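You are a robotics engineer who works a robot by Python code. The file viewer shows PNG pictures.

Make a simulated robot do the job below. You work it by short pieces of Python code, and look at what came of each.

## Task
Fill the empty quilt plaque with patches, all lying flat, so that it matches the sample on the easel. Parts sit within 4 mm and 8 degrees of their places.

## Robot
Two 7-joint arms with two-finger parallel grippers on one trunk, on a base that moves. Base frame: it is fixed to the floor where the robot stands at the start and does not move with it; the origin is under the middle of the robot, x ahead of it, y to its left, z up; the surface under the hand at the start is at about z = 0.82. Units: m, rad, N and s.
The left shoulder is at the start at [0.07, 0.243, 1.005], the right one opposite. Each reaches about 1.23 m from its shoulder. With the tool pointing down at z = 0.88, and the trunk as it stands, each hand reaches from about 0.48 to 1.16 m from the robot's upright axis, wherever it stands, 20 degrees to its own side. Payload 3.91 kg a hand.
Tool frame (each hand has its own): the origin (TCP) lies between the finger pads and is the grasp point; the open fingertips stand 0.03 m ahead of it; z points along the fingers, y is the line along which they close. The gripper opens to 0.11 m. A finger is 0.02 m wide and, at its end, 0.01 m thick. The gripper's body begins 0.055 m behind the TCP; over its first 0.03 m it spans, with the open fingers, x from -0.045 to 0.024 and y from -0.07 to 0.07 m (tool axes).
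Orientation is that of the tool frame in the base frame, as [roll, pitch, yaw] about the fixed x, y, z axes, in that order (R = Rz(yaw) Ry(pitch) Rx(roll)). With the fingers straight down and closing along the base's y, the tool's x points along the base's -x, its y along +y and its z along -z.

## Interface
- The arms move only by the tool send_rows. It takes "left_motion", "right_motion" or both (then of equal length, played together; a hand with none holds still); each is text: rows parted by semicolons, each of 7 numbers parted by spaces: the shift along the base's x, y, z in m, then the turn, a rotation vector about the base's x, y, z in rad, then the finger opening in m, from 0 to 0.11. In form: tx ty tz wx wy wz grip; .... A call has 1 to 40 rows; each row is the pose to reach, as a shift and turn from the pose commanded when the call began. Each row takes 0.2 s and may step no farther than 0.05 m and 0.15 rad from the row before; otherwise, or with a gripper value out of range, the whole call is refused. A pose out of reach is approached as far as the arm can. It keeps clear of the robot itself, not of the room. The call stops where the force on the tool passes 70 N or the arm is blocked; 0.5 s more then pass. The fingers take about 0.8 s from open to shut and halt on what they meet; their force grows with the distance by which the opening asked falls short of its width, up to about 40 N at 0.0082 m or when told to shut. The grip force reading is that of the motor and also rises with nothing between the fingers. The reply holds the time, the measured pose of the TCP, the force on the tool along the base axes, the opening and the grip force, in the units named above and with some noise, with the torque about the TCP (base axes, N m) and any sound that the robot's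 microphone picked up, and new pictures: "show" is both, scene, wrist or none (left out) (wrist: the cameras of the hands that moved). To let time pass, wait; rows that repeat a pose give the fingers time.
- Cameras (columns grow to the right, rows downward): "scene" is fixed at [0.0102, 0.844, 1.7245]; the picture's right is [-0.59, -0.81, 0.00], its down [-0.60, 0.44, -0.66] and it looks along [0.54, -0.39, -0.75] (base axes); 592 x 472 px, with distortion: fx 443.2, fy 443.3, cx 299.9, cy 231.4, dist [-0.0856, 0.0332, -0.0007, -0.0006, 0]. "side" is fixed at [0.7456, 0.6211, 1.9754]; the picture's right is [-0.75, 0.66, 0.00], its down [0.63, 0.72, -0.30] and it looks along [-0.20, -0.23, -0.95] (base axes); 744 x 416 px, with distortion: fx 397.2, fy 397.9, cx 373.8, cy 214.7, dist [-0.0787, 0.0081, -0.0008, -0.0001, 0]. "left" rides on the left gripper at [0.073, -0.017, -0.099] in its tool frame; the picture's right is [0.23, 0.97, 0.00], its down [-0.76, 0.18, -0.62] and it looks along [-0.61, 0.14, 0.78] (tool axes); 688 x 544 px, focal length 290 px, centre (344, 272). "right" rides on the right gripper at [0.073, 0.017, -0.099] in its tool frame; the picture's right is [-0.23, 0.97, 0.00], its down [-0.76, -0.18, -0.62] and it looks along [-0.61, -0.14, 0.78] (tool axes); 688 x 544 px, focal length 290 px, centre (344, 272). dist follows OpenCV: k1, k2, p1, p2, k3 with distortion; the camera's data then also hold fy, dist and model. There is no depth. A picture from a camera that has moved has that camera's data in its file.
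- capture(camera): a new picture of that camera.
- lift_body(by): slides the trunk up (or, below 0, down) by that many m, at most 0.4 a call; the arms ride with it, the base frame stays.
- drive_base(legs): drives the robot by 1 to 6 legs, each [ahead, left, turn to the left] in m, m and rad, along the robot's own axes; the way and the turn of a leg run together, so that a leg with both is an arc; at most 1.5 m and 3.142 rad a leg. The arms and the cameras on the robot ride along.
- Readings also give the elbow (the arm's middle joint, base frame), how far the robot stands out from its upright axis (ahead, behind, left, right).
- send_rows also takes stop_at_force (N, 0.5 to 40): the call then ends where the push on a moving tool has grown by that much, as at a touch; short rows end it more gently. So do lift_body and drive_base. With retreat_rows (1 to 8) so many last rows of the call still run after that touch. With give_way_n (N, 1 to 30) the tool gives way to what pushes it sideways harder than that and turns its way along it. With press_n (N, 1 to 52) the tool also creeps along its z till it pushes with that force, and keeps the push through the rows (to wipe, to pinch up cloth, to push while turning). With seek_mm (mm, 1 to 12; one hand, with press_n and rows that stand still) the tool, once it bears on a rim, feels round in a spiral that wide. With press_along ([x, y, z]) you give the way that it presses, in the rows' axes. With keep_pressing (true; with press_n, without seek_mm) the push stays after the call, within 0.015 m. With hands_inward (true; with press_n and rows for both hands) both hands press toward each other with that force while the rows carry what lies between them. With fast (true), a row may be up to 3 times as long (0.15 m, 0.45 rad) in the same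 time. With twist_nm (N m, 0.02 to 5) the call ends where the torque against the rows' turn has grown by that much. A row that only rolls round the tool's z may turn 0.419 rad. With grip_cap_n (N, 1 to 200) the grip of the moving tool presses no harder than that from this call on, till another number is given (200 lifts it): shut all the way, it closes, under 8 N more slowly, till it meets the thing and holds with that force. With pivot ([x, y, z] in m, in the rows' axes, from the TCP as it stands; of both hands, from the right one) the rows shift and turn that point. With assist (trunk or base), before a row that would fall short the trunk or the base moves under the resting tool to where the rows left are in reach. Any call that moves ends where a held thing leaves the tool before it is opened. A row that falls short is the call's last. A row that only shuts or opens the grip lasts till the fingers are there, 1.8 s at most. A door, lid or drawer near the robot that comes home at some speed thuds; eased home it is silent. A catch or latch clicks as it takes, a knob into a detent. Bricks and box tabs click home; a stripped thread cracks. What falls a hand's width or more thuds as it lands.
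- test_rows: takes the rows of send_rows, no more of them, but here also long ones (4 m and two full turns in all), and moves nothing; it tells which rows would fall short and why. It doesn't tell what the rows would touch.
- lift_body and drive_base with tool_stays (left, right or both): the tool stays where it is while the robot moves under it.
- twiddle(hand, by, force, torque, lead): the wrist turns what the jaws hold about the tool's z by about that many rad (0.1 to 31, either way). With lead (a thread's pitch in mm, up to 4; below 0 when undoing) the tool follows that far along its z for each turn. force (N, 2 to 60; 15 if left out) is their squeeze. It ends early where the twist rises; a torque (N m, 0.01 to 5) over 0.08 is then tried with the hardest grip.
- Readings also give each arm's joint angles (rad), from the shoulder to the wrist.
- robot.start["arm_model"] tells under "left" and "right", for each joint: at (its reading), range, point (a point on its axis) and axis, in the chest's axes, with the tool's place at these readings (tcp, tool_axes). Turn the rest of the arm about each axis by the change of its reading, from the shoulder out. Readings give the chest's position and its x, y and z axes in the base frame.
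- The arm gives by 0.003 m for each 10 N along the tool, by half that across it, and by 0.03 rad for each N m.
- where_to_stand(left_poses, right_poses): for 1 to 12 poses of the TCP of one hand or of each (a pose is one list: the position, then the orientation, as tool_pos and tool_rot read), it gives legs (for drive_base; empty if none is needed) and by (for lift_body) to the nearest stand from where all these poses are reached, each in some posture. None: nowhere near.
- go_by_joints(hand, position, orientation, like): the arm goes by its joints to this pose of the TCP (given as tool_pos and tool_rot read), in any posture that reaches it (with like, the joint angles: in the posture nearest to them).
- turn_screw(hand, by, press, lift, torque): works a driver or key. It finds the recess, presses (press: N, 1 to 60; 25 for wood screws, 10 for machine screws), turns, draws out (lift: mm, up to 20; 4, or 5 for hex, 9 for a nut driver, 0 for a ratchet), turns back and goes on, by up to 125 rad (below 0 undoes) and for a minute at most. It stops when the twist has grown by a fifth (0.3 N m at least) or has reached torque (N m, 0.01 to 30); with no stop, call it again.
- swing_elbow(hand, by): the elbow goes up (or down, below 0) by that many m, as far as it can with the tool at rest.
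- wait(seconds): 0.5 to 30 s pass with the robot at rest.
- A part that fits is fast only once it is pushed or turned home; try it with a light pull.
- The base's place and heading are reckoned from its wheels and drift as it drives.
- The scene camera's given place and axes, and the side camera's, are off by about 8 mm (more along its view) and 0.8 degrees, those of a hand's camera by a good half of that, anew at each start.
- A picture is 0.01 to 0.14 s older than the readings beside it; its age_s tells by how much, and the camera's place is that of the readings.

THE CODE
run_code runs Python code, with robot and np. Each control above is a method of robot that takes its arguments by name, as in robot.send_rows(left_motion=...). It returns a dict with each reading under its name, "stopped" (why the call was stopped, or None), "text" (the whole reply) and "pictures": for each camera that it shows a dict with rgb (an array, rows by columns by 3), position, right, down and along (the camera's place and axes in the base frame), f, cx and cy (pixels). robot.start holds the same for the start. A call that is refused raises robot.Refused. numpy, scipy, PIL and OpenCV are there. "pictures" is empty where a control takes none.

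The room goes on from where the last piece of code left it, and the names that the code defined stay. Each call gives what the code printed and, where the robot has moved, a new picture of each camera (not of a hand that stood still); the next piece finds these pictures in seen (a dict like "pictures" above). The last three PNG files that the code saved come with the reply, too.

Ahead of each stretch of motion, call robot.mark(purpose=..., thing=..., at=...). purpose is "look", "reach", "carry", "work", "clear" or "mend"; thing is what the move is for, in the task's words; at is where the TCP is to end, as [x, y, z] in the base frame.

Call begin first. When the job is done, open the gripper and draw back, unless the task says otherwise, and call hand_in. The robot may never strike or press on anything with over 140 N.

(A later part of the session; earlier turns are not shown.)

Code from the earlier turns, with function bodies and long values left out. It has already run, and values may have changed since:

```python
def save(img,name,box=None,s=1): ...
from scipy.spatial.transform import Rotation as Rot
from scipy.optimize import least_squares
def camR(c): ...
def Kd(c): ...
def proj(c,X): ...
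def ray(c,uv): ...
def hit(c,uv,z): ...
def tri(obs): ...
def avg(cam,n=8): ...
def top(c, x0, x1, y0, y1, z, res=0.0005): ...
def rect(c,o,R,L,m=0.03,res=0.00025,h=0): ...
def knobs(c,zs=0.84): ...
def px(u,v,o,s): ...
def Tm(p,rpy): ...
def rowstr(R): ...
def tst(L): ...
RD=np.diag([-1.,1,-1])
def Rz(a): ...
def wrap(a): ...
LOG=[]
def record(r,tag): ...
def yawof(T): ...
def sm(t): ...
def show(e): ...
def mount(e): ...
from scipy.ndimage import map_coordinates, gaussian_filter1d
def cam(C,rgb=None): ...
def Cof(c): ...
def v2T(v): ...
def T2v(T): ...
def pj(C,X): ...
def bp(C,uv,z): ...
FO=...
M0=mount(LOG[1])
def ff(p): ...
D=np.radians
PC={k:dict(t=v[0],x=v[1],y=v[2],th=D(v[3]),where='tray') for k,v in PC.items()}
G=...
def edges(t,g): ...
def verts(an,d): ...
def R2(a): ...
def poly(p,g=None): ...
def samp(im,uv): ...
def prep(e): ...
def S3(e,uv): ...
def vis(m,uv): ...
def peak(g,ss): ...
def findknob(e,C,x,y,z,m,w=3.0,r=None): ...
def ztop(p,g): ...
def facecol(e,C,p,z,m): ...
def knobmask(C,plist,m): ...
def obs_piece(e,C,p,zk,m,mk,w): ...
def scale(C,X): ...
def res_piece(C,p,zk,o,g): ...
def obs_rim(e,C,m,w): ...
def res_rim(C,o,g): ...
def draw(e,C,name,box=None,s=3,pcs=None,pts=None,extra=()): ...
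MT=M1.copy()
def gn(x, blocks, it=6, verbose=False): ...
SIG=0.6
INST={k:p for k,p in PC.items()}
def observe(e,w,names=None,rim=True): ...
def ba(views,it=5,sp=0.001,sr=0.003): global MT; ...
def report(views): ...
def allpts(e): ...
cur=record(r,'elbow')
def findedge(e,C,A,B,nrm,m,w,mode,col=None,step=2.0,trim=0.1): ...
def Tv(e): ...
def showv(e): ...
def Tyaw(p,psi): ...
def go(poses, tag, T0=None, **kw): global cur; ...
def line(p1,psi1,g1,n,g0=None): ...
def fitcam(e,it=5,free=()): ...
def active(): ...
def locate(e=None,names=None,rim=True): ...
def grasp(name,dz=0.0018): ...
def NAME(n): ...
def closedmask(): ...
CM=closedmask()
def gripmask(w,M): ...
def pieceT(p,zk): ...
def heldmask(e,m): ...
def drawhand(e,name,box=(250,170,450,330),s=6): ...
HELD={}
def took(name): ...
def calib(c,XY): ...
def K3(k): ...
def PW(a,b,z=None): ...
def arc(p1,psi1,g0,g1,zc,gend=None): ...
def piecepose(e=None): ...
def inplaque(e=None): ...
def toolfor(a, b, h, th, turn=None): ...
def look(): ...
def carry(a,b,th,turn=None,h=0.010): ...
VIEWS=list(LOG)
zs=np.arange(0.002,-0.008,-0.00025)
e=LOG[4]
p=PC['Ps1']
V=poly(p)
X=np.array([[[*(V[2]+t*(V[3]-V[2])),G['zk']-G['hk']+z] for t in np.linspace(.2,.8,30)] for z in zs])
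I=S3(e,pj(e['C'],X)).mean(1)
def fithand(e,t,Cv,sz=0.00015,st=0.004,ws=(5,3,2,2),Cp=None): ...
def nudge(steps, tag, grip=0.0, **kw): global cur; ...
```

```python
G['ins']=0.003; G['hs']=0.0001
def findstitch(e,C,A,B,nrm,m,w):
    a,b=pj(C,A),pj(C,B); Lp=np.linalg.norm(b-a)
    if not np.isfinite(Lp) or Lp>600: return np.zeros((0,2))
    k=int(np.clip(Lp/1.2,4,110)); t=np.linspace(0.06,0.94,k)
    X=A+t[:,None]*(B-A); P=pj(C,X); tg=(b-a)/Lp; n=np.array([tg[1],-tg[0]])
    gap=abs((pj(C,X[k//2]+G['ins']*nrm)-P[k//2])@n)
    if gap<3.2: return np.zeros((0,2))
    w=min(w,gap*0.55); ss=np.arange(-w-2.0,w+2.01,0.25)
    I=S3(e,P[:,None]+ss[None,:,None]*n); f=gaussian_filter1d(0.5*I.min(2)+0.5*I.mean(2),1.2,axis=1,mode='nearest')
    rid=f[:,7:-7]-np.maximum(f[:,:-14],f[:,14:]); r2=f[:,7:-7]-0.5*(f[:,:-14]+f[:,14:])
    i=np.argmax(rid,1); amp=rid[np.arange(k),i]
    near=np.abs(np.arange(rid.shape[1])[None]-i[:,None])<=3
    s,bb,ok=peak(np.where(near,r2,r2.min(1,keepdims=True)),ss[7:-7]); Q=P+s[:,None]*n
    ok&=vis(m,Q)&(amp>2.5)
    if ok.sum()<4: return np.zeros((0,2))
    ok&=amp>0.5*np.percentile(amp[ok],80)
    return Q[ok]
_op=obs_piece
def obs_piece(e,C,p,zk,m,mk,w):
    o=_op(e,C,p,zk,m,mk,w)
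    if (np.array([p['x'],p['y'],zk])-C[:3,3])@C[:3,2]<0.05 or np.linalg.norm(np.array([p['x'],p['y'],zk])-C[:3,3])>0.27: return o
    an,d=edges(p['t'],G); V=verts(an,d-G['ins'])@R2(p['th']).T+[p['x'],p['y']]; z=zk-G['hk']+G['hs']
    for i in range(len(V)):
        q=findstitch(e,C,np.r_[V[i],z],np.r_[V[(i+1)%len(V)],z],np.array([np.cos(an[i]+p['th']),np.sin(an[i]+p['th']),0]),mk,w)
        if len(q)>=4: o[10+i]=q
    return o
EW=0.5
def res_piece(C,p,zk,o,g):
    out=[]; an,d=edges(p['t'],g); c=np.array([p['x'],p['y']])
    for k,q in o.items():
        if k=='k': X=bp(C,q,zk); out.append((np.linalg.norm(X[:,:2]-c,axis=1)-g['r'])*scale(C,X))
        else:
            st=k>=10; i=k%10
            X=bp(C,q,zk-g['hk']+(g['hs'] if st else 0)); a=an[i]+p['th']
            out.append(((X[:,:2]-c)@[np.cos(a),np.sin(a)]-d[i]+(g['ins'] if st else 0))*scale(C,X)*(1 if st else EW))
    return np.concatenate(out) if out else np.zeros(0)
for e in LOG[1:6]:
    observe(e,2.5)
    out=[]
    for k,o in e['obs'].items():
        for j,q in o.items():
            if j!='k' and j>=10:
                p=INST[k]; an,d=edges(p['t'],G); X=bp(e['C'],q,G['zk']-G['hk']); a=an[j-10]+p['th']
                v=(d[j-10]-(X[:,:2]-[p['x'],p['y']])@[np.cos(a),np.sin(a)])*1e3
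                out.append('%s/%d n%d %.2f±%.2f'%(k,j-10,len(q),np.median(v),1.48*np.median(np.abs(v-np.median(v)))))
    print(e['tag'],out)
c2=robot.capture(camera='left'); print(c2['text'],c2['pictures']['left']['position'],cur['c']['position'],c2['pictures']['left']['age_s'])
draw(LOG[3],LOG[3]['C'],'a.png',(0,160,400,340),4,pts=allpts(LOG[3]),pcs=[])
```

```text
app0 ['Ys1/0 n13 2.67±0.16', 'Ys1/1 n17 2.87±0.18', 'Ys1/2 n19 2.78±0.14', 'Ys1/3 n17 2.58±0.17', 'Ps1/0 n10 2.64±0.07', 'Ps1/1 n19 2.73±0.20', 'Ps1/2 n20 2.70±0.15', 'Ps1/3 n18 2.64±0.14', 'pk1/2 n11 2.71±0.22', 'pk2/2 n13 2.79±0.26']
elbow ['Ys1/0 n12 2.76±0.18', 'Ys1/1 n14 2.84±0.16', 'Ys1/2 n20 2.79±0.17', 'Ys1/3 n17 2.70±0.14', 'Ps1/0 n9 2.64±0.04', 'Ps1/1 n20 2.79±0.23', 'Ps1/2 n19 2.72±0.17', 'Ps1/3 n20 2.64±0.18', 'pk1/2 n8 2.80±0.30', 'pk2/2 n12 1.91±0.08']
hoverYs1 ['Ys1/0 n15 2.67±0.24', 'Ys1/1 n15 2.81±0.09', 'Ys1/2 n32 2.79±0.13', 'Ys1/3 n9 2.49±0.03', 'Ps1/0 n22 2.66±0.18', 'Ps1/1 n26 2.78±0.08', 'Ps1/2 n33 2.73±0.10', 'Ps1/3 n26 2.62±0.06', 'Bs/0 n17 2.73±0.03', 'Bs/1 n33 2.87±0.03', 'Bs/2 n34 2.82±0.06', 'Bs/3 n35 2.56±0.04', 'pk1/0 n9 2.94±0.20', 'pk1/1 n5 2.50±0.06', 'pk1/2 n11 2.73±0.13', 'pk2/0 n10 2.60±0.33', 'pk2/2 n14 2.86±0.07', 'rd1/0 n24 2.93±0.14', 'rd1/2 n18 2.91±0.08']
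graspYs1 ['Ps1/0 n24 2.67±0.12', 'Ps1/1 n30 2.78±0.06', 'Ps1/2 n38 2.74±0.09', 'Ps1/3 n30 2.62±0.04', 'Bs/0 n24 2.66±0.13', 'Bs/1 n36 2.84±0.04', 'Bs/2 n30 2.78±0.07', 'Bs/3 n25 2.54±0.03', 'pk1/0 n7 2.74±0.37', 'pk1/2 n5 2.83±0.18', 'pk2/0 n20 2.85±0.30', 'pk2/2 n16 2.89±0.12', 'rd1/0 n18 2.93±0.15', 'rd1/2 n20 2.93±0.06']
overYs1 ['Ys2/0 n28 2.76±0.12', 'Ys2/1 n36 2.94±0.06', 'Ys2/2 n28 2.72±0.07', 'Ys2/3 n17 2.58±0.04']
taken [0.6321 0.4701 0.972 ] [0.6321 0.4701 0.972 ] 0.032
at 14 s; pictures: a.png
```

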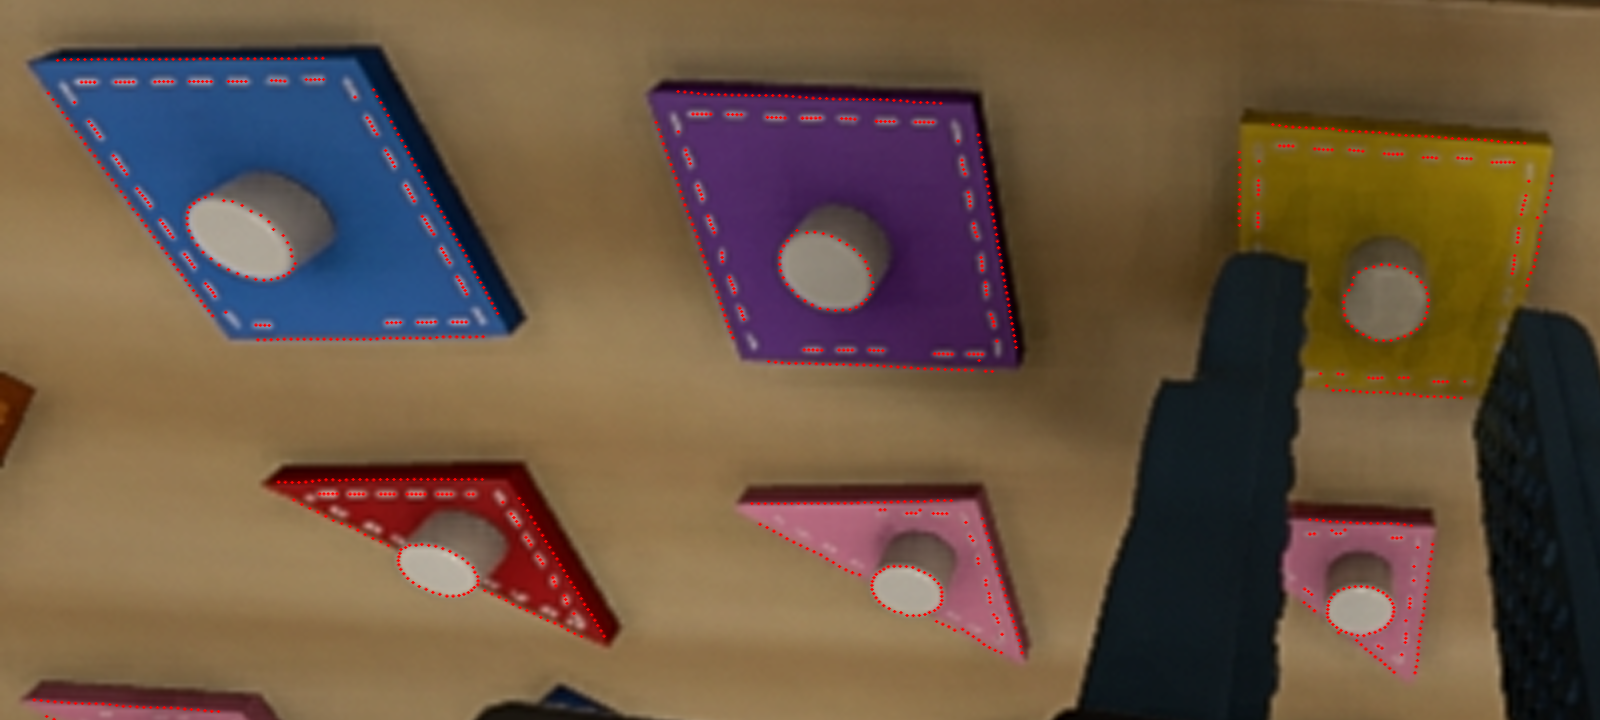

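```python
GK=['S','sh','sl','Bh','Bl','r','hk','zk','zr','Li','Lo','px','py','pth','ins','hs']; G['ins']=0.00272
def ztop(p,g): return g['zk'] if p['where']=='tray' else g['zr']+g['hk']
def ba(views,it=5,sp=0.001,sr=0.003):
    global MT
    names=sorted({k for e in views for k in e['obs']})
    x=np.r_[np.zeros(6),0.0096,0.001,[G[k] for k in GK]]; ig={k:8+i for i,k in enumerate(GK)}; ip={}
    for k in names: ip[k]=len(x); x=np.r_[x,INST[k]['x'],INST[k]['y'],INST[k]['th']]
    iv=[]
    for e in views: iv.append(len(x)); x=np.r_[x,np.zeros(6)]
    B=[]; Mb=MT.copy(); x0=x.copy()
    def fing(v):
        M=Mb@v2T(v[:6]); return np.r_[np.ravel([(pj(M,[sx*v[6],sy*(w/2+v[7]),0.03])-uv) for sx,sy,w,uv in FO])/0.5,(v[6]-0.01)/0.001,v[7]/0.001,T2v(np.linalg.inv(M0)@M)[3:]/0.01]
    B.append((list(range(8)),fing,None))
    B.append((list(range(8,8+len(GK))),lambda v:(v-x0[8:8+len(GK)])/0.01,None))
    for k in names: B.append((list(range(ip[k],ip[k]+3)),lambda v,k=k:(v-x0[ip[k]:ip[k]+3])/[.003,.003,.1],None))
    for e,i0 in zip(views,iv):
        ci=list(range(i0,i0+6)); Cb=e['C'].copy()
        def pri(v,e=e,Cb=Cb):
            T=Cb@v2T(v[:6])@np.linalg.inv(Mb@v2T(v[6:])); Tr=e.get('Tb',e['T'])
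            return np.r_[(T[:3,3]-Tr[:3,3])/sp,Rot.from_matrix(T[:3,:3]@Tr[:3,:3].T).as_rotvec()/sr]
        B.append((ci+list(range(6)),pri,None))
        for k,o in e['obs'].items():
            p=INST[k]; gk=(['S'] if p['t']=='S' else [p['t']+'h',p['t']+'l'])+['r','hk','ins','hs','zk' if p['where']=='tray' else 'zr']
            def f(v,o=o,p=p,gk=gk,Cb=Cb):
                g=dict(G); g.update(zip(gk,v[9:])); q=dict(p,x=v[6],y=v[7],th=v[8])
                return res_piece(Cb@v2T(v[:6]),q,ztop(q,g),o,g)/SIG
            B.append((ci+list(range(ip[k],ip[k]+3))+[ig[a] for a in gk],f,0.8))
        if e['rim']:
            gk=['zr','Li','Lo','px','py','pth']
            def f(v,o=e['rim'],gk=gk,Cb=Cb):
                g=dict(G); g.update(zip(gk,v[6:])); return res_rim(Cb@v2T(v[:6]),o,g)/SIG
            B.append((ci+[ig[a] for a in gk],f,0.8))
    x,cov=gn(x,B,it); sd=np.sqrt(np.diag(cov))
    MT=Mb@v2T(x[:6])
    for k in GK: G[k]=x[ig[k]]
    for k in names: INST[k].update(x=x[ip[k]],y=x[ip[k]+1],th=x[ip[k]+2])
    for e,i0 in zip(views,iv): e['C']=e['C']@v2T(x[i0:i0+6])
    return {k:sd[ig[k]] for k in GK},x[6:8]
def obs_rim(e,C,m,w):
    o={}
    for nm,sg in(('Li',-1),('Lo',1)):
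        an=np.arange(4)*np.pi/2; V=verts(an,np.full(4,G[nm]))@R2(G['pth']).T+[G['px'],G['py']]
        for i in range(4):
            A,B=np.r_[V[i],G['zr']],np.r_[V[(i+1)%4],G['zr']]; Q=[]; a=an[i]+G['pth']
            for j in range(4):
                A1,B1=A+(B-A)*(0.02+0.24*j),A+(B-A)*(0.02+0.24*(j+1))
                if min((A1-C[:3,3])@C[:3,2],(B1-C[:3,3])@C[:3,2])<0.02: continue
                Q.append(findedge(e,C,A1,B1,sg*np.array([np.cos(a),np.sin(a),0]),m,w,'rim',step=3.5,trim=0.02))
            if Q and sum(map(len,Q))>=4: o[(nm,i)]=np.concatenate(Q)
    return o
VIEWS=list(LOG)
for w in (2.5,2):
    for e in VIEWS: observe(e,w)
    sd,fw=ba(VIEWS,4)
report(VIEWS)
def fithand(e,t,Cv,sz=0.00015,st=0.004,ws=(4,3,2,2),Cp=None):
    p=dict(t=t,x=0,y=0,th=0); Cp=Cv.copy() if Cp is None else Cp
    for w in ws:
        mk=knobmask(Cv,[(p,0.0)],CM); o=obs_piece(e,Cv,p,0.0,CM,mk,w); o.pop('k',None)
        Cb=Cv.copy()
        def pri(v):
            d=T2v(v2T(v[:6])@Cb@np.linalg.inv(Cp)); return d/[.001,.001,sz,st,st,.05]
        x,cov=gn(np.zeros(6),[(range(6),pri,None),(range(6),lambda v:(res_piece(v2T(v[:6])@Cb,p,0.0,o,G))/SIG,0.8 if w<3 else 2.0)],6)
        Cv=v2T(x[:6])@Cb
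    rs=res_piece(Cv,p,0.0,o,G); e['hobs']=o
    H=MT@np.linalg.inv(Cv); Hd=RD@H[:3,:3]
    print('  in hand: pos [%.2f %.2f %.2f]'%tuple(H[:3,3]*1e3),'turn %.2f'%np.degrees(np.arctan2(Hd[1,0],Hd[0,0])),'tilt',np.degrees(Hd[:2,2]).round(2),{k:len(v) for k,v in o.items()},'med %.2f in %.2f'%(np.median(np.abs(rs)),np.mean(np.abs(rs)<.6)),'sd',(np.sqrt(np.diag(cov))[[0,1,5]]*1e3).round(2))
    return Cv
for e in LOG[4:7]: fithand(e,'S',HELD['Cv0'])
look()
```

```text
mount [ 0.0794 -0.022  -0.0944] [ 0.0041  0.005  -0.0028]
{'S': 0.02074, 'sh': 0.01199, 'sl': 0.01207, 'Bh': 0.01723, 'Bl': 0.01726, 'r': 0.0059, 'hk': 0.00854, 'zk': 0.84142, 'zr': 0.84068, 'Li': 0.08422, 'Lo': 0.0997, 'px': 0.63296, 'py': 0.53583, 'pth': 0.1785, 'zf': 0.84071, 'ins': 0.00274, 'hs': 0.00014}
start 1087 0.05 327 0.08 vs tool [-0.9  0.9 -0.3] [-2.1  0.9 -0.4] vs cam [ 0.4 -1.4  0. ] [0.7 0.7 1.5]
app0 1812 0.07 290 0.10 vs tool [-0.2 -0.4  0.7] [ 2.1  0.5 -0.3] vs cam [-0.2 -0.4  0.7] [ 2.1  0.5 -0.3]
elbow 1821 0.07 289 0.10 vs tool [0.1 0.3 0.2] [0.5 0.1 0.1] vs cam [ 0.7 -1.2 -0.2] [-0.5  1.6 -1.1]
hoverYs1 1479 0.07 153 0.08 vs tool [ 0.6  0.6 -1.1] [-0.4 -2.4 -0.1] vs cam [ 0.2  0.2 -0.1] [ 1.2 -1.3  0.8]
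graspYs1 1181 0.07 122 0.09 vs tool [-0.3  1.3 -0.1] [-1.  -1.9  0.4] vs cam [ 0.  -1.2  1.1] [ 1.4 -0.3 -0.2]
overYs1 375 0.04 322 0.10 vs tool [-0.3  0.6 -0.6] [-1.4  1.2  1.6] vs cam [ 0.8 -1.6  0.6] [ 1.8  1.2 -0.6]
downYs1 333 0.04 313 0.10 vs tool [-0.1 -0.1 -0.5] [-0.7  1.2  0.9] vs cam [ 0.9 -1.6 -0.4] [-1.1  0.3 -0.7]
  in hand: pos [0.25 -0.17 23.49] turn 9.38 tilt [-0.06 -0.22] {0: 5, 1: 17, 2: 40, 3: 26, 11: 12, 12: 39, 13: 14} med 0.11 in 1.00 sd [0.08 0.07 4.42]
  in hand: pos [0.25 -0.21 23.51] turn 9.39 tilt [-0.11 -0.22] {0: 5, 1: 17, 2: 40, 3: 26, 11: 11, 12: 42, 13: 14} med 0.17 in 1.00 sd [0.08 0.07 4.41]
  in hand: pos [0.21 -0.26 23.50] turn 9.21 tilt [-0.06 -0.16] {0: 5, 1: 17, 2: 40, 3: 26, 11: 10, 12: 39, 13: 14} med 0.08 in 1.00 sd [0.08 0.07 4.36]
  in hand: pos [0.21 -0.26 23.50] turn 9.21 tilt [-0.06 -0.16] {0: 5, 1: 17, 2: 40, 3: 26, 11: 10, 12: 39, 13: 14} med 0.08 in 1.00 sd [0.08 0.07 4.36]
  fit: pieces 333 pts med 0.04 in 0.99; rim 313 med 0.10 in 0.99
  vision tool [704.89 485.53 873.16] yaw 0.49 tilt [-0.13 -0.04] | vs expected [-0.29 -0.46 -0.36] [-0.05  0.08 -0.19]
  patch in plaque [ 61.61 -62.55   0.44] -0.53
at 14 s; pictures: none, as the robot has not moved
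```

```python
c_=G['Li']-G['S']+0.0001
q=inplaque()
nudge([((q[0]+c_)/2,(q[1]-c_)/2,0.0003,q[3]/2),(c_,-c_,0.0001,0)],'slideYs1')
print(cur['text'])
drawhand(cur,'a.png',(260,170,440,320),7)
```

```text
7 slideYs1 p [0.7074 0.4858 0.8725] yaw 1.07 tilt [-0.15 -0.  ] w 0.0106 gf 17.9 F [-0.5  0.2 -0.5] q [ 2.14  1.21 -2.14  1.87  1.74 -1.48  0.62] el [0.27 0.74 1.1 ] t 15.1 None
  in hand: pos [0.22 -0.31 23.46] turn 9.17 tilt [-0.05 -0.16] {1: 17, 2: 40, 3: 26, 11: 10, 12: 40, 13: 14} med 0.07 in 1.00 sd [0.08 0.07 4.38]
  fit: pieces 315 pts med 0.05 in 0.99; rim 308 med 0.10 in 1.00
  vision tool [706.87 484.88 873.15] yaw 0.96 tilt [-0.19  0.08] | vs expected [-0.13  0.01  0.33] [-0.05  0.12 -0.06]
  patch in plaque [ 63.38 -63.61   0.46] -0.10
time_s: 15.1
left_tool_pos: [0.7074, 0.4858, 0.8725]
left_tool_rot: [-3.139, 0.0, -3.123]
left_force: [-0.5, 0.2, -0.5]
left_torque: [-0.01, 0.01, 0.03]
left_width: 0.0106
left_gripper_force: 17.9
left_joint angles: [2.136, 1.208, -2.136, 1.874, 1.742, -1.478, 0.621]
left_elbow: [0.2691, 0.7392, 1.1039]
right_tool_pos: [0.6987, -0.3226, 1.1454]
right_tool_rot: [-3.138, 0.0, 3.141]
right_force: [0.5, -0.1, 0.3]
right_torque: [0.01, 0.0, 0.04]
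right_width: 0.1101
right_gripper_force: 0.2
right_joint angles: [2.093, 0.965, -1.6, 1.792, -1.187, 1.885, -2.258]
right_elbow: [0.3656, -0.6667, 1.17]
left joints allow a turn about the tool's z of: [3.491, -2.443]
trunk travel left (down, up): [-0.45, 0.49]
robot x, y, heading: [-0.0015, -0.0007, -0.001]
stands out: [0.764, 0.27, 0.83, 0.75]
chest position: [0.0087, 0.0006, 1.0032]
chest axes: [[1.0, 0.0, -0.0081], [-0.0001, 1.0, -0.0009], [0.0081, 0.0009, 1.0]]
at 15 s; pictures: scene, side, a.png
```

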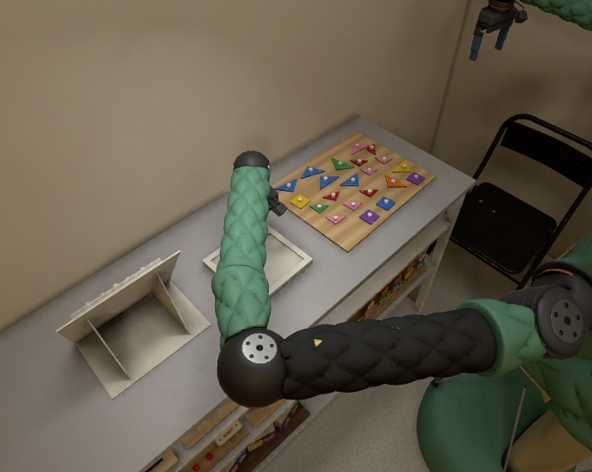

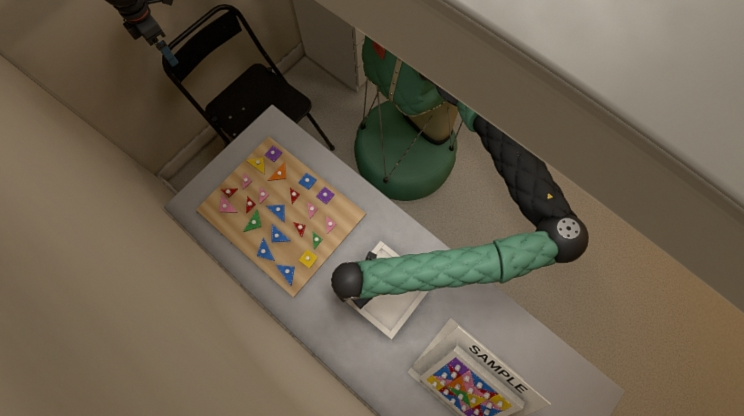

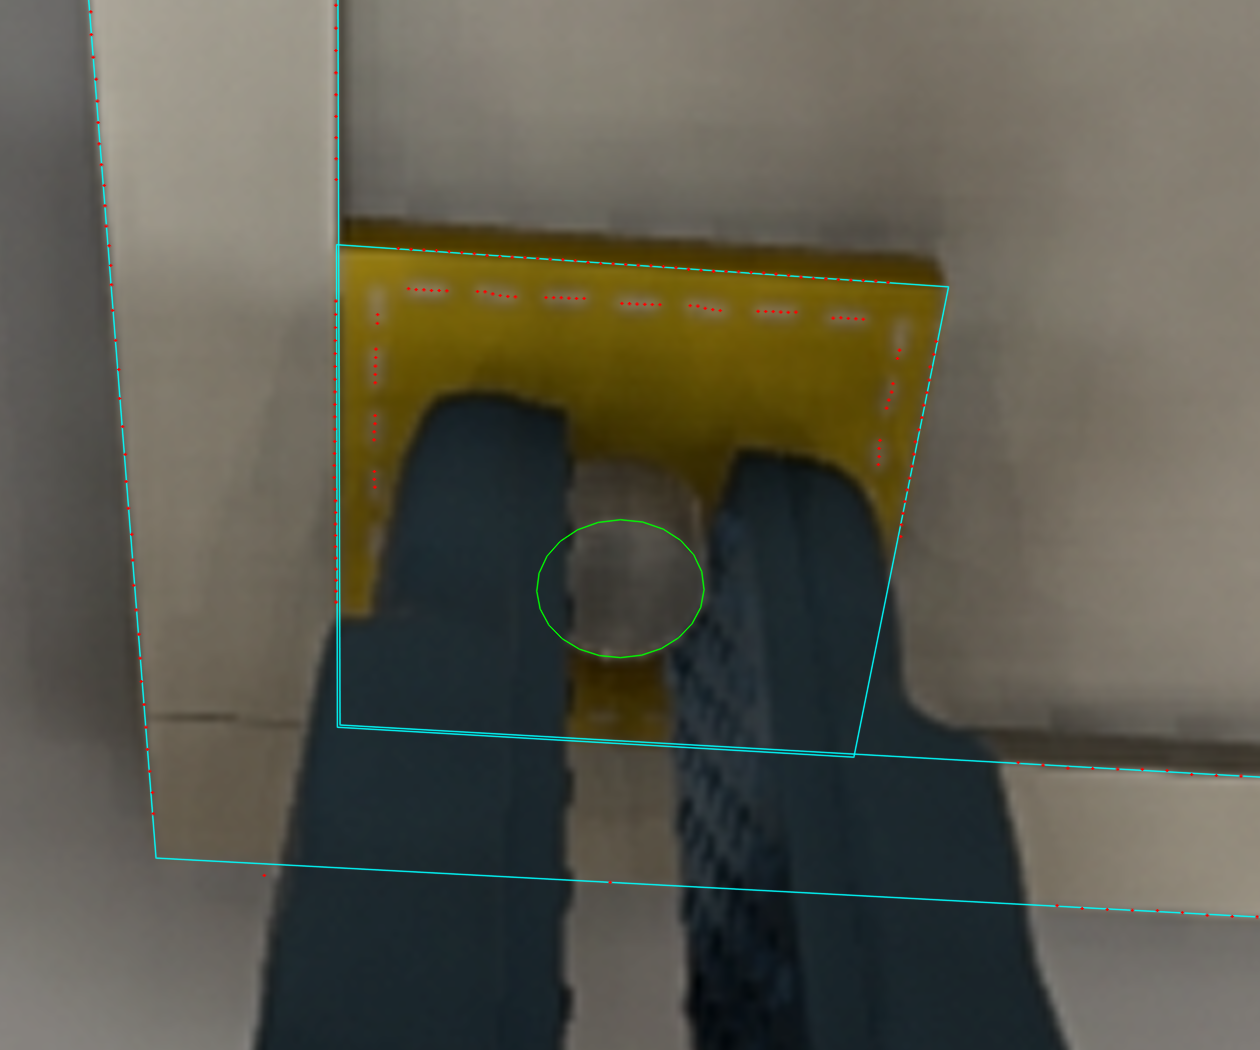

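```python
AM=robot.start['arm_model']['left']
def fk(q,r):
    T=np.eye(4); pts=[]; axs=[]
    for i in range(7):
        p=np.array(AM['point'][i]); a=np.array(AM['axis'][i]); a=a/np.linalg.norm(a)
        pts.append(T[:3,:3]@p+T[:3,3]); axs.append(T[:3,:3]@a)
        J=np.eye(4); J[:3,:3]=Rot.from_rotvec(a*(q[i]-AM['at'][i])).as_matrix(); J[:3,3]=p-J[:3,:3]@p; T=T@J
    Cx=np.array(r['chest axes']).T; c0=np.array(r['chest position'])
    return np.array(pts)@Cx.T+c0,np.array(axs)@Cx.T,Cx@(T[:3,:3]@AM['tcp']+T[:3,3])+c0,Cx@T[:3,:3]@np.array(AM['tool_axes']).T
EC=np.array([0.5875,0.7228,1.0606])
def clear(q,r):
    pts,axs,tcp,Rt=fk(q,r); W=pts[5]; d=axs[4]; t=np.clip((EC-W)@d,0,0.5); return np.linalg.norm(EC-W-t*d)-0.04,t
def ik(p,psi,ez):
    r=cur['r']
    def f(q):
        pts,axs,tcp,Rt=fk(q,r); return np.r_[tcp-p,Rot.from_matrix(Rt@(Rz(psi)@RD).T).as_rotvec(),pts[3][2]-ez]
    return least_squares(f,cur['q']).x
print(fk(cur['q'],cur['r'])[2],clear(cur['q'],cur['r']))
for ez in(1.0,1.05,1.1):
    q=ik(np.array(PW(.0635,.0635,0.873)),0,ez); print(ez,q.round(2),clear(q,cur['r']))
PLACED=[]
def release_next(nxt,psi,hover=0.012):
    # let go, rise and travel to just above the next knob in one call
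    name=HELD['name']; P,th=piecepose(); key=name+'*'
    INST[key]=dict(t=HELD['t'],x=P[0,3],y=P[1,3],th=th,where='plaque',live=True); PLACED.append(key)
    T=Tv(cur); y0=cur['psi']+wrap(yawof(T)-cur['psi'])
    robot.mark(purpose='clear',thing=NAME(name),at=[float(v) for v in T[:3,3]+[0,0,0.03]])
    r=robot.send_rows(left_motion='0 0 0 0 0 0 0.019',show='none')
    p=INST[nxt]; tgt=[p['x'],p['y'],G['zk']+0.03+hover]
    robot.mark(purpose='reach',thing=NAME(nxt),at=[float(v) for v in tgt])
    go(arc(tgt,psi,0.019,0.024,0.912),'hover'+nxt); HELD.clear()
    locate()
release_next('Ps1',0.0)
```

```text
[0.69998298 0.48191597 0.8811118 ] (np.float64(0.09878190464657013), np.float64(0.22617916005321384))
1.0 [ 1.47  1.37 -1.35  1.76  1.58 -1.7   0.39] (np.float64(0.029445528489623334), np.float64(0.13164494699424206))
1.05 [ 1.97  1.37 -1.93  1.76  1.66 -1.59  0.38] (np.float64(0.028642581840750338), np.float64(0.1320649981031788))
1.1 [ 2.34  1.31 -2.37  1.76  1.74 -1.48  0.37] (np.float64(0.03176790627028694), np.float64(0.13039138125395683))
8 hoverPs1 p [0.5846 0.1993 0.8827] yaw 0.09 tilt [-0.03 -0.  ] w 0.0239 gf 0.1 F [-0.5 -0.7  0.4] q [ 2.14  0.91 -2.06  2.26  1.82 -1.34  1.24] el [0.38 0.65 1.18] t 19.3 None
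  fit: pieces 1279 pts med 0.08 in 0.98; rim 107 med 0.17 in 0.98
  vision tool [586.15 199.64 883.45] yaw 0.07 tilt [0.   0.04] | vs expected [0.71 0.99 0.04] [0.   0.04 0.07]
at 19 s; pictures: scene, left, side
```

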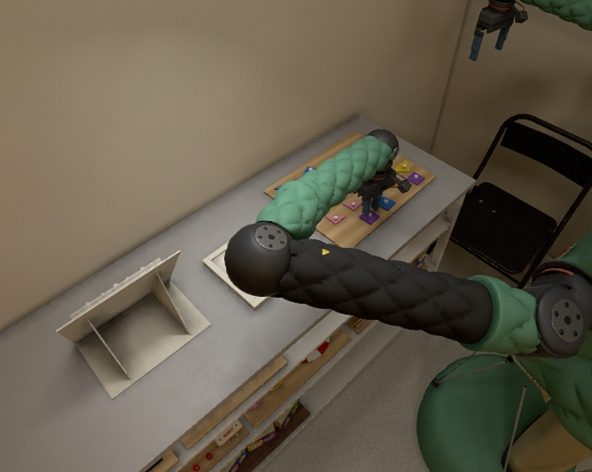

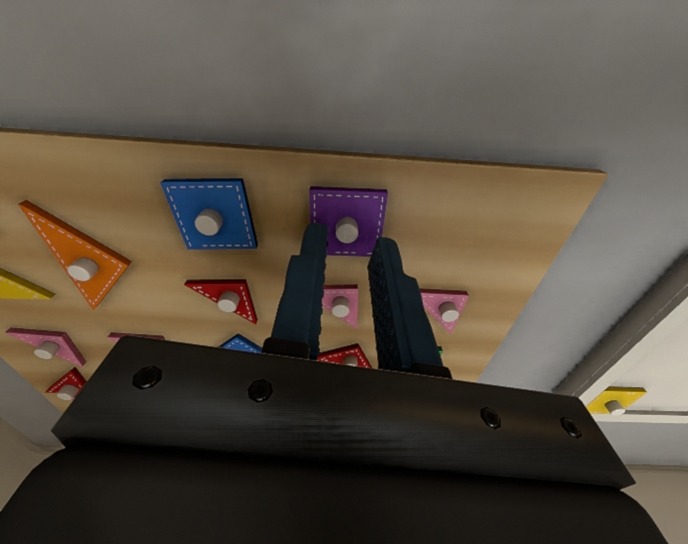

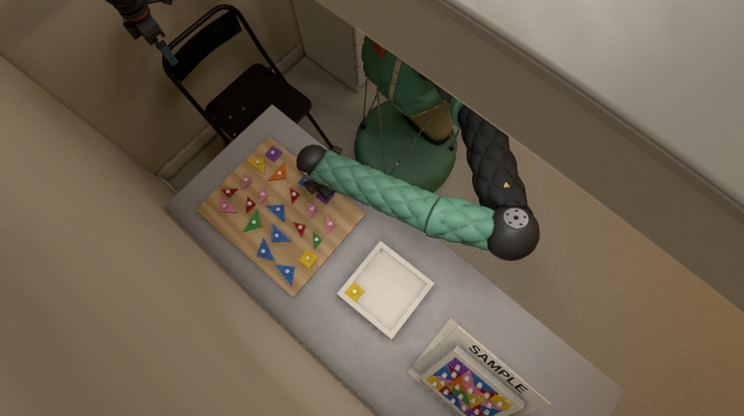

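```python
def pq(p): 
    q=R2(-G['pth'])@[p['x']-G['px'],p['y']-G['py']]; return np.array([q[0],q[1],wrap(p['th']-G['pth'])])
def locate(e=None,names=None,rim=True,upd=True):
    e=e or cur; e['names']=active() if names is None else names
    near=[k for k in e['names'] if INST[k]['where']=='plaque' and np.hypot(INST[k]['x']-e['C'][0,3],INST[k]['y']-e['C'][1,3])<0.22]
    old={k:dict(INST[k]) for k in near}
    for w,rs in((6,4),(4,2),(2.5,0.8)):
        observe(e,w,rim=rim); e['rs']=rs; fitcam(e)
    for w in(2.5,2):
        observe(e,w,rim=rim)
        fr={k:0.0004 for k in near if k in e['obs'] and sum(map(len,e['obs'][k].values()))>=45 and (len(e['obs'][k])>=3)}
        for k,v in fitcam(e,free=fr).items():
            if upd: INST[k].update(x=v[0],y=v[1],th=v[2])
    rs=np.concatenate([res_piece(e['C'],INST[k],ztop(INST[k],G),o,G) for k,o in e['obs'].items()]+[np.zeros(0)]); rr_=res_rim(e['C'],e['rim'],G)
    print('  fit: pieces %d pts med %.2f in %.2f; rim %d med %.2f in %.2f'%(len(rs),np.median(np.abs(rs)) if len(rs) else 0,np.mean(np.abs(rs)<.6) if len(rs) else 0,len(rr_),np.median(np.abs(rr_)) if len(rr_) else 0,np.mean(np.abs(rr_)<.6) if len(rr_) else 0)); showv(e)
    for k in near:
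        d=pq(INST[k])-pq(old[k])
        if np.hypot(d[0],d[1])>0.00015 or abs(d[2])>D(0.25): q=pq(INST[k]); print('   %s now [%.2f %.2f %.2f] moved [%.2f %.2f %.2f]'%(k,q[0]*1e3,q[1]*1e3,np.degrees(q[2]),d[0]*1e3,d[1]*1e3,np.degrees(wrap(d[2]))))
HY=-0.0002
def after_grasp(n):
    assert 0.009<cur['w']<0.0125 and not cur['stopped'],cur['text']
    locate(names=[k for k in active() if k!=n]); took(n)
grasp('Ps1'); after_grasp('Ps1')
carry(0.0618,0.0618,0.0)
drawhand(cur,'a.png',(0,80,520,340),3)
```

```text
9 graspPs1 p [0.5848 0.1981 0.8651] yaw 0.15 tilt [ 0.15 -0.29] w 0.011 gf 17.4 F [-0.3 -0.3  0.5] q [ 2.12  0.9  -2.08  2.26  1.78 -1.31  1.25] el [0.39 0.65 1.18] t 21.4 None
  fit: pieces 1096 pts med 0.09 in 0.96; rim 91 med 0.15 in 0.98
  vision tool [585.33 198.05 865.07] yaw 0.04 tilt [ 0.21 -0.28] | vs expected [-0.12 -0.6   0.39] [ 0.21 -0.28  0.04]
  in hand: pos [0.44 2.72 23.64] turn 11.30 tilt [0.3  0.23] {0: 5, 2: 40, 3: 10, 10: 4, 11: 24, 12: 33} med 0.07 in 0.95 sd [0.09 0.09 5.26]
10 overPs1 p [0.6842 0.6044 0.8827] yaw -0.72 tilt [-0.09  0.12] w 0.011 gf 17.2 F [0.4 0.5 0.3] q [ 2.18  1.35 -2.14  1.79  1.7  -1.57  0.39] el [0.2  0.77 1.07] t 25.7 None
  in hand: pos [0.44 2.73 23.62] turn 10.97 tilt [0.26 0.27] {0: 5, 1: 24, 2: 40, 3: 7, 10: 5, 11: 17, 12: 33} med 0.27 in 0.77 sd [0.09 0.09 5.84]
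  fit: pieces 311 pts med 0.05 in 1.00; rim 346 med 0.10 in 1.00
  vision tool [683.64 604.39 882.43] yaw -0.85 tilt [-0.12  0.17] | vs expected [ 0.46 -0.51 -0.43] [-0.12  0.17  0.23]
   Ys1* now [63.60 -63.52 0.14] moved [0.21 0.09 0.24]
  patch in plaque [62.07 61.19  9.58] -0.11
at 26 s; pictures: scene, left, side, a.png
```

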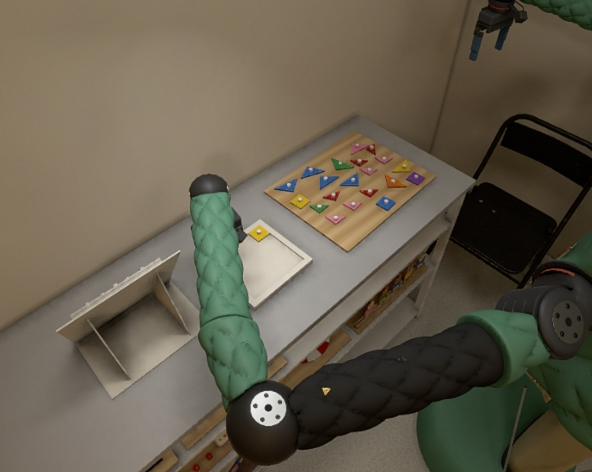

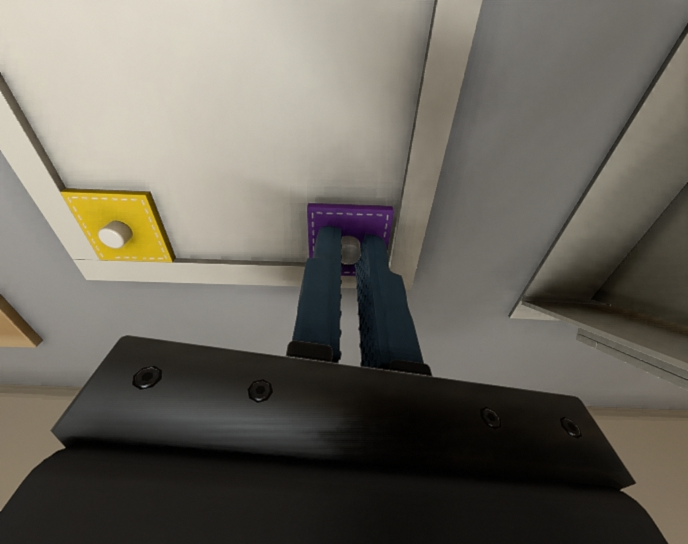

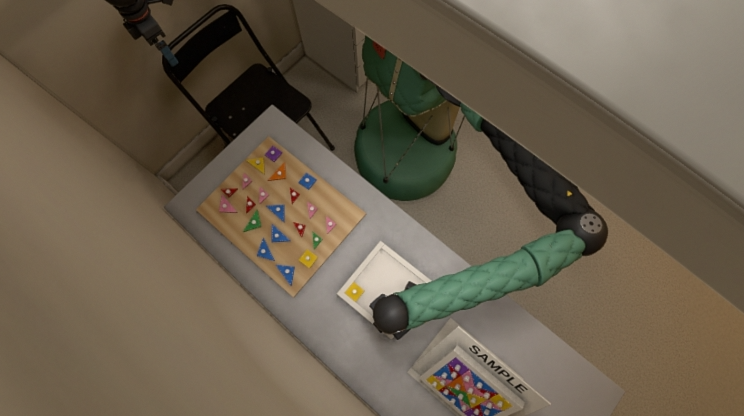

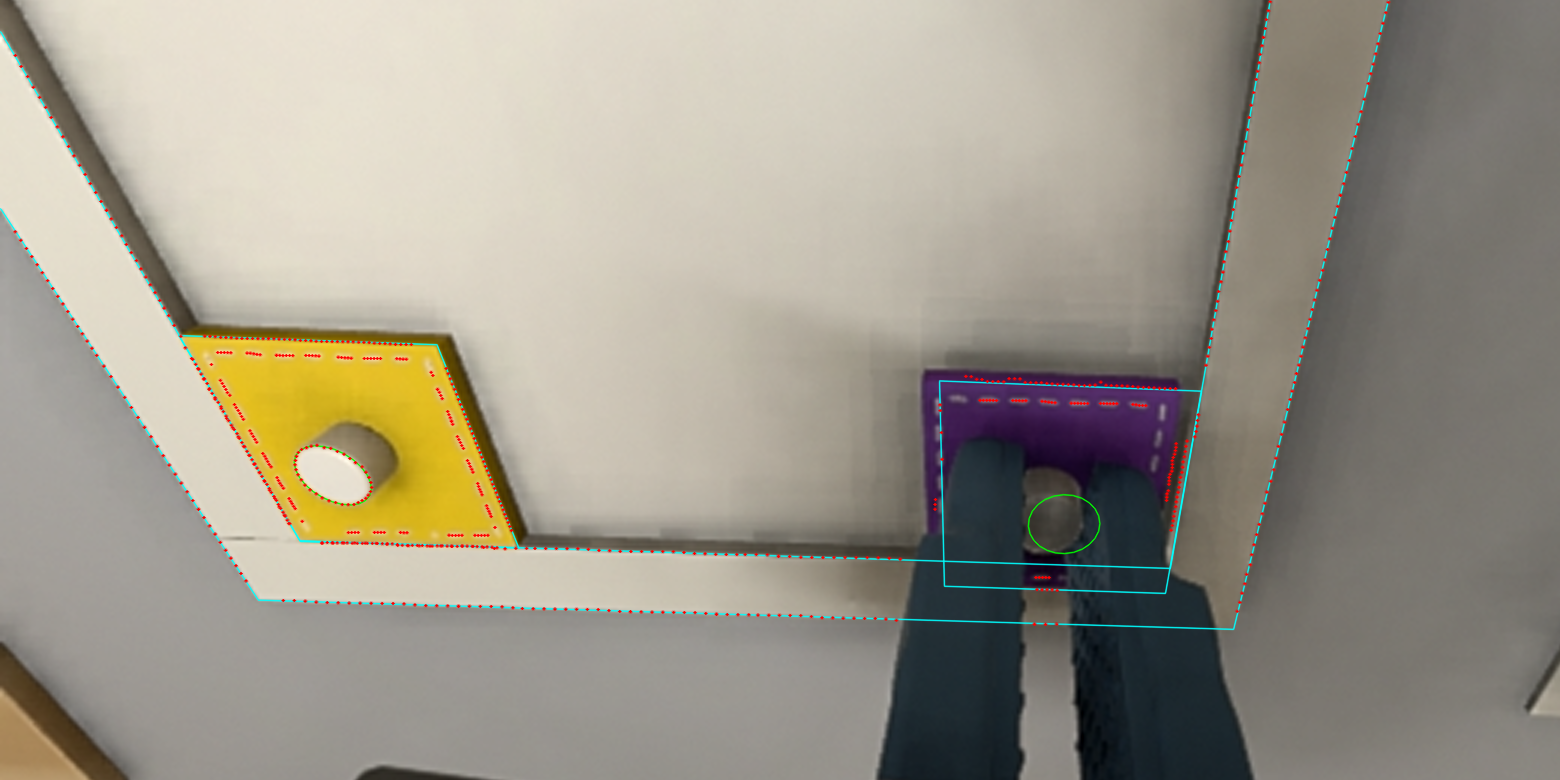

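```python
def fithand(e,t,Cv,sz=0.00015,st=0.004,ws=(2.5,2,1.5),Cp=None,quiet=False):
    p=dict(t=t,x=0,y=0,th=0); Cp=Cv.copy() if Cp is None else Cp; Mi=np.linalg.inv(MT)
    for w in ws:
        mk=knobmask(Cv,[(p,0.0)],CM); o=obs_piece(e,Cv,p,0.0,CM,mk,w); o.pop('k',None)
        Cb=Cv.copy()
        def pri(v):
            d=T2v(v2T(v[:6])@Cb@np.linalg.inv(Cp)); H=MT@np.linalg.inv(v2T(v[:6])@Cb)
            return np.r_[d/[.0007,.0007,sz,st,st,.03],(H[1,3]-HY)/0.0002]
        x,cov=gn(np.zeros(6),[(range(6),pri,None),(range(6),lambda v:(res_piece(v2T(v[:6])@Cb,p,0.0,o,G))/SIG,0.6 if w<2.2 else 1.2)],6)
        Cv=v2T(x[:6])@Cb
    rs=res_piece(Cv,p,0.0,o,G); e['hobs']=o
    H=MT@np.linalg.inv(Cv); Hd=RD@H[:3,:3]
    if not quiet: print('  in hand: pos [%.2f %.2f %.2f]'%tuple(H[:3,3]*1e3),'turn %.2f'%np.degrees(np.arctan2(Hd[1,0],Hd[0,0])),'tilt',np.degrees(Hd[:2,2]).round(2),{k:len(v) for k,v in o.items()},'med %.2f in %.2f'%(np.median(np.abs(rs)),np.mean(np.abs(rs)<.6)),'sd',(np.sqrt(np.diag(cov))[[0,1,5]]*1e3).round(2))
    return Cv
def took(name,e=None):
    e=e or cur
    p=INST[name]; T=Tv(e); q=dict(p)
    d=np.array([p['x'],p['y'],ztop(p,G)])-T[:3,3]; yv=T[:3,1]; d=d-yv*(d@yv-HY); q['x'],q['y']=T[0,3]+d[0],T[1,3]+d[1]
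    Cv=np.linalg.inv(pieceT(q,ztop(p,G)))@e['C']
    Cv=fithand(e,p['t'],Cv); e['held']=(p['t'],Cv); p['live']=False
    HELD.update(name=name,t=p['t'],Cv=Cv,Cv0=Cv.copy())
def look():
    cur['held']=(HELD['t'],fithand(cur,HELD['t'],HELD['Cv'],ws=(2,1.5),Cp=HELD['Cv0'])); HELD['Cv']=cur['held'][1]
    locate(); q=inplaque(); print('  patch in plaque',(q[:3]*1e3).round(2),'%.2f'%np.degrees(q[3])); return q
took('Ps1',LOG[9]); look()
drawhand(cur,'a.png',(260,170,440,320),7)
```

```text
in hand: pos [-0.13 -0.19 23.64] turn 11.19 tilt [0.29 0.25] {0: 5, 1: 17, 2: 40, 3: 25, 10: 4, 11: 11, 12: 40, 13: 14} med 0.08 in 1.00 sd [0.08 0.07 4.51]
  in hand: pos [-0.14 -0.14 23.61] turn 11.14 tilt [0.28 0.21] {0: 5, 1: 17, 2: 40, 3: 25, 10: 4, 11: 11, 12: 37, 13: 14} med 0.15 in 1.00 sd [0.08 0.07 4.72]
  fit: pieces 312 pts med 0.05 in 1.00; rim 361 med 0.11 in 0.97
  vision tool [683.64 604.39 882.44] yaw -0.85 tilt [-0.12  0.17] | vs expected [ 0.45 -0.5  -0.43] [-0.12  0.17  0.23]
  patch in plaque [62.08 58.27  9.6 ] 0.07
at 26 s; pictures: a.png
```

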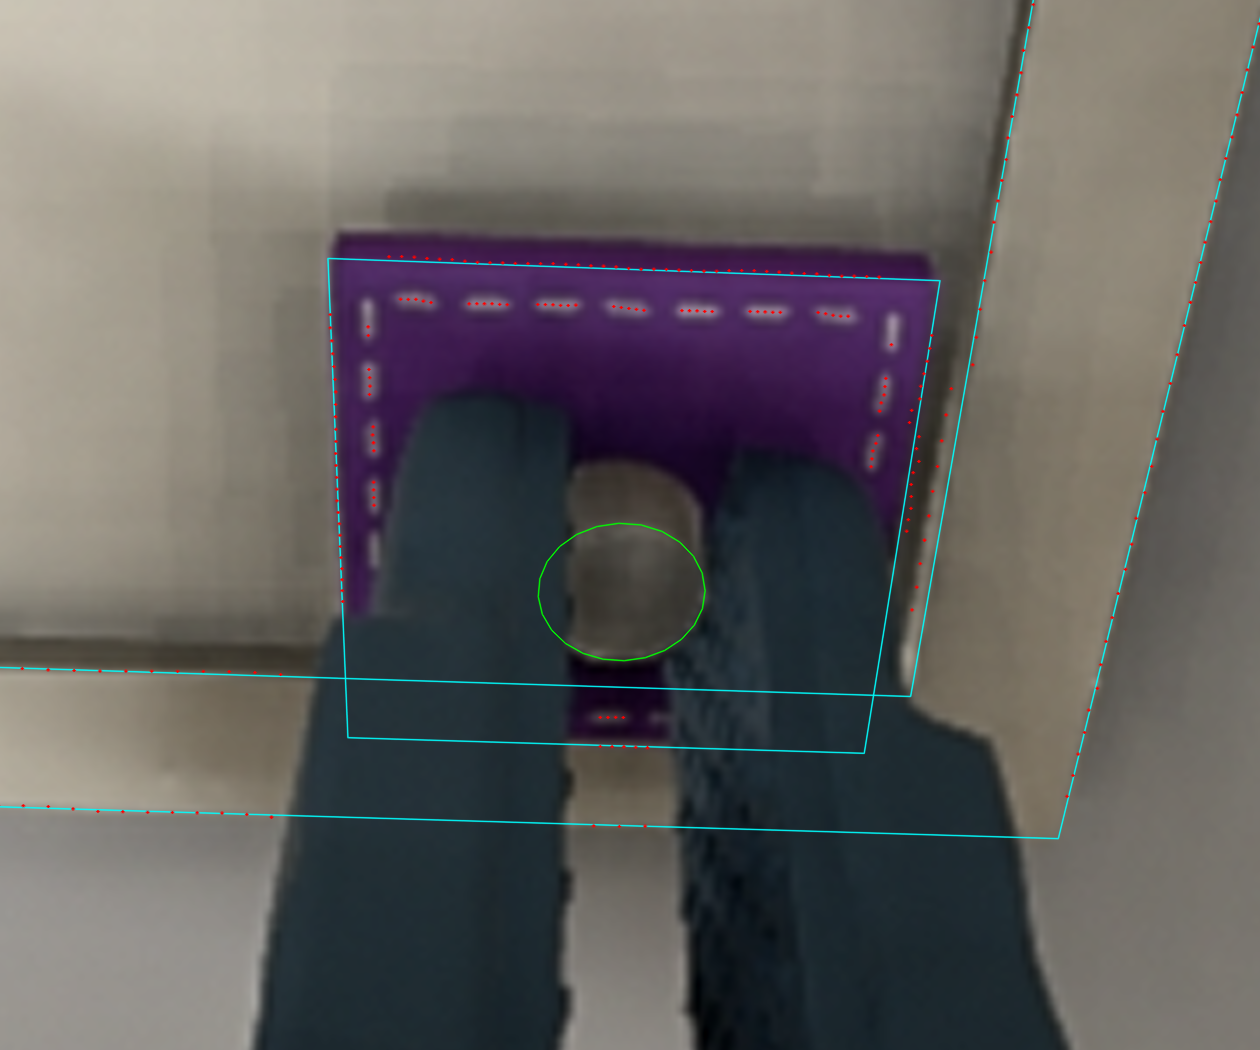

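```python
def lower(a,b,th,h=0.0007):
    q=inplaque()
    return nudge([(a,b,max(q[2]-0.003,0.0062),th),(a,b,0.003,th),(a,b,h,th)],'down'+HELD['name'])
def slide(a,b,th,h=0.0001):
    q=inplaque()
    return nudge([((q[0]+a)/2,(q[1]+b)/2,(q[2]+h)/2,q[3]+wrap(th-q[3])/2),(a,b,h,th)],'slide'+HELD['name'])
q=lower(0.062,0.062,0)
if q[2]<0.002 and np.abs(cur['F']).max()<4: q=slide(c_,c_,0)
drawhand(cur,'a.png',(260,170,440,320),7)
```

```text
11 downPs1 p [0.6823 0.6085 0.8744] yaw -0.72 tilt [-0.09  0.12] w 0.011 gf 17.7 F [0.  0.9 0.1] q [ 2.16  1.36 -2.14  1.79  1.69 -1.56  0.38] el [0.2  0.76 1.07] t 26.8 None
  in hand: pos [-0.17 -0.12 23.62] turn 11.17 tilt [0.34 0.22] {1: 18, 2: 40, 3: 25, 10: 4, 11: 11, 12: 37, 13: 15} med 0.09 in 0.97 sd [0.08 0.07 4.6 ]
  fit: pieces 324 pts med 0.06 in 1.00; rim 336 med 0.09 in 0.99
  vision tool [682.75 607.69 873.45] yaw -0.87 tilt [-0.12  0.17] | vs expected [-0.14 -0.35 -0.09] [ 0.   -0.    0.04]
  patch in plaque [61.84 61.69  0.61] 0.07
12 slidePs1 p [0.6859 0.6103 0.8735] yaw -1.41 tilt [-0.2   0.12] w 0.011 gf 17.3 F [-0.7 -0.7  0.6] q [ 2.16  1.36 -2.13  1.78  1.69 -1.56  0.37] el [0.2  0.76 1.07] t 27.4 None
  in hand: pos [-0.18 -0.13 23.63] turn 11.19 tilt [0.3  0.22] {0: 5, 1: 17, 2: 40, 3: 25, 10: 4, 11: 11, 12: 39, 13: 14} med 0.08 in 0.97 sd [0.08 0.07 4.56]
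  fit: pieces 323 pts med 0.05 in 1.00; rim 328 med 0.09 in 0.99
  vision tool [683.8  609.75 873.26] yaw -1.41 tilt [-0.23  0.17] | vs expected [-0.33 -0.11  0.32] [-0.11  0.   -0.47]
  patch in plaque [63.22 63.47  0.42] -0.44
at 27 s; pictures: scene, left, side, a.png
```

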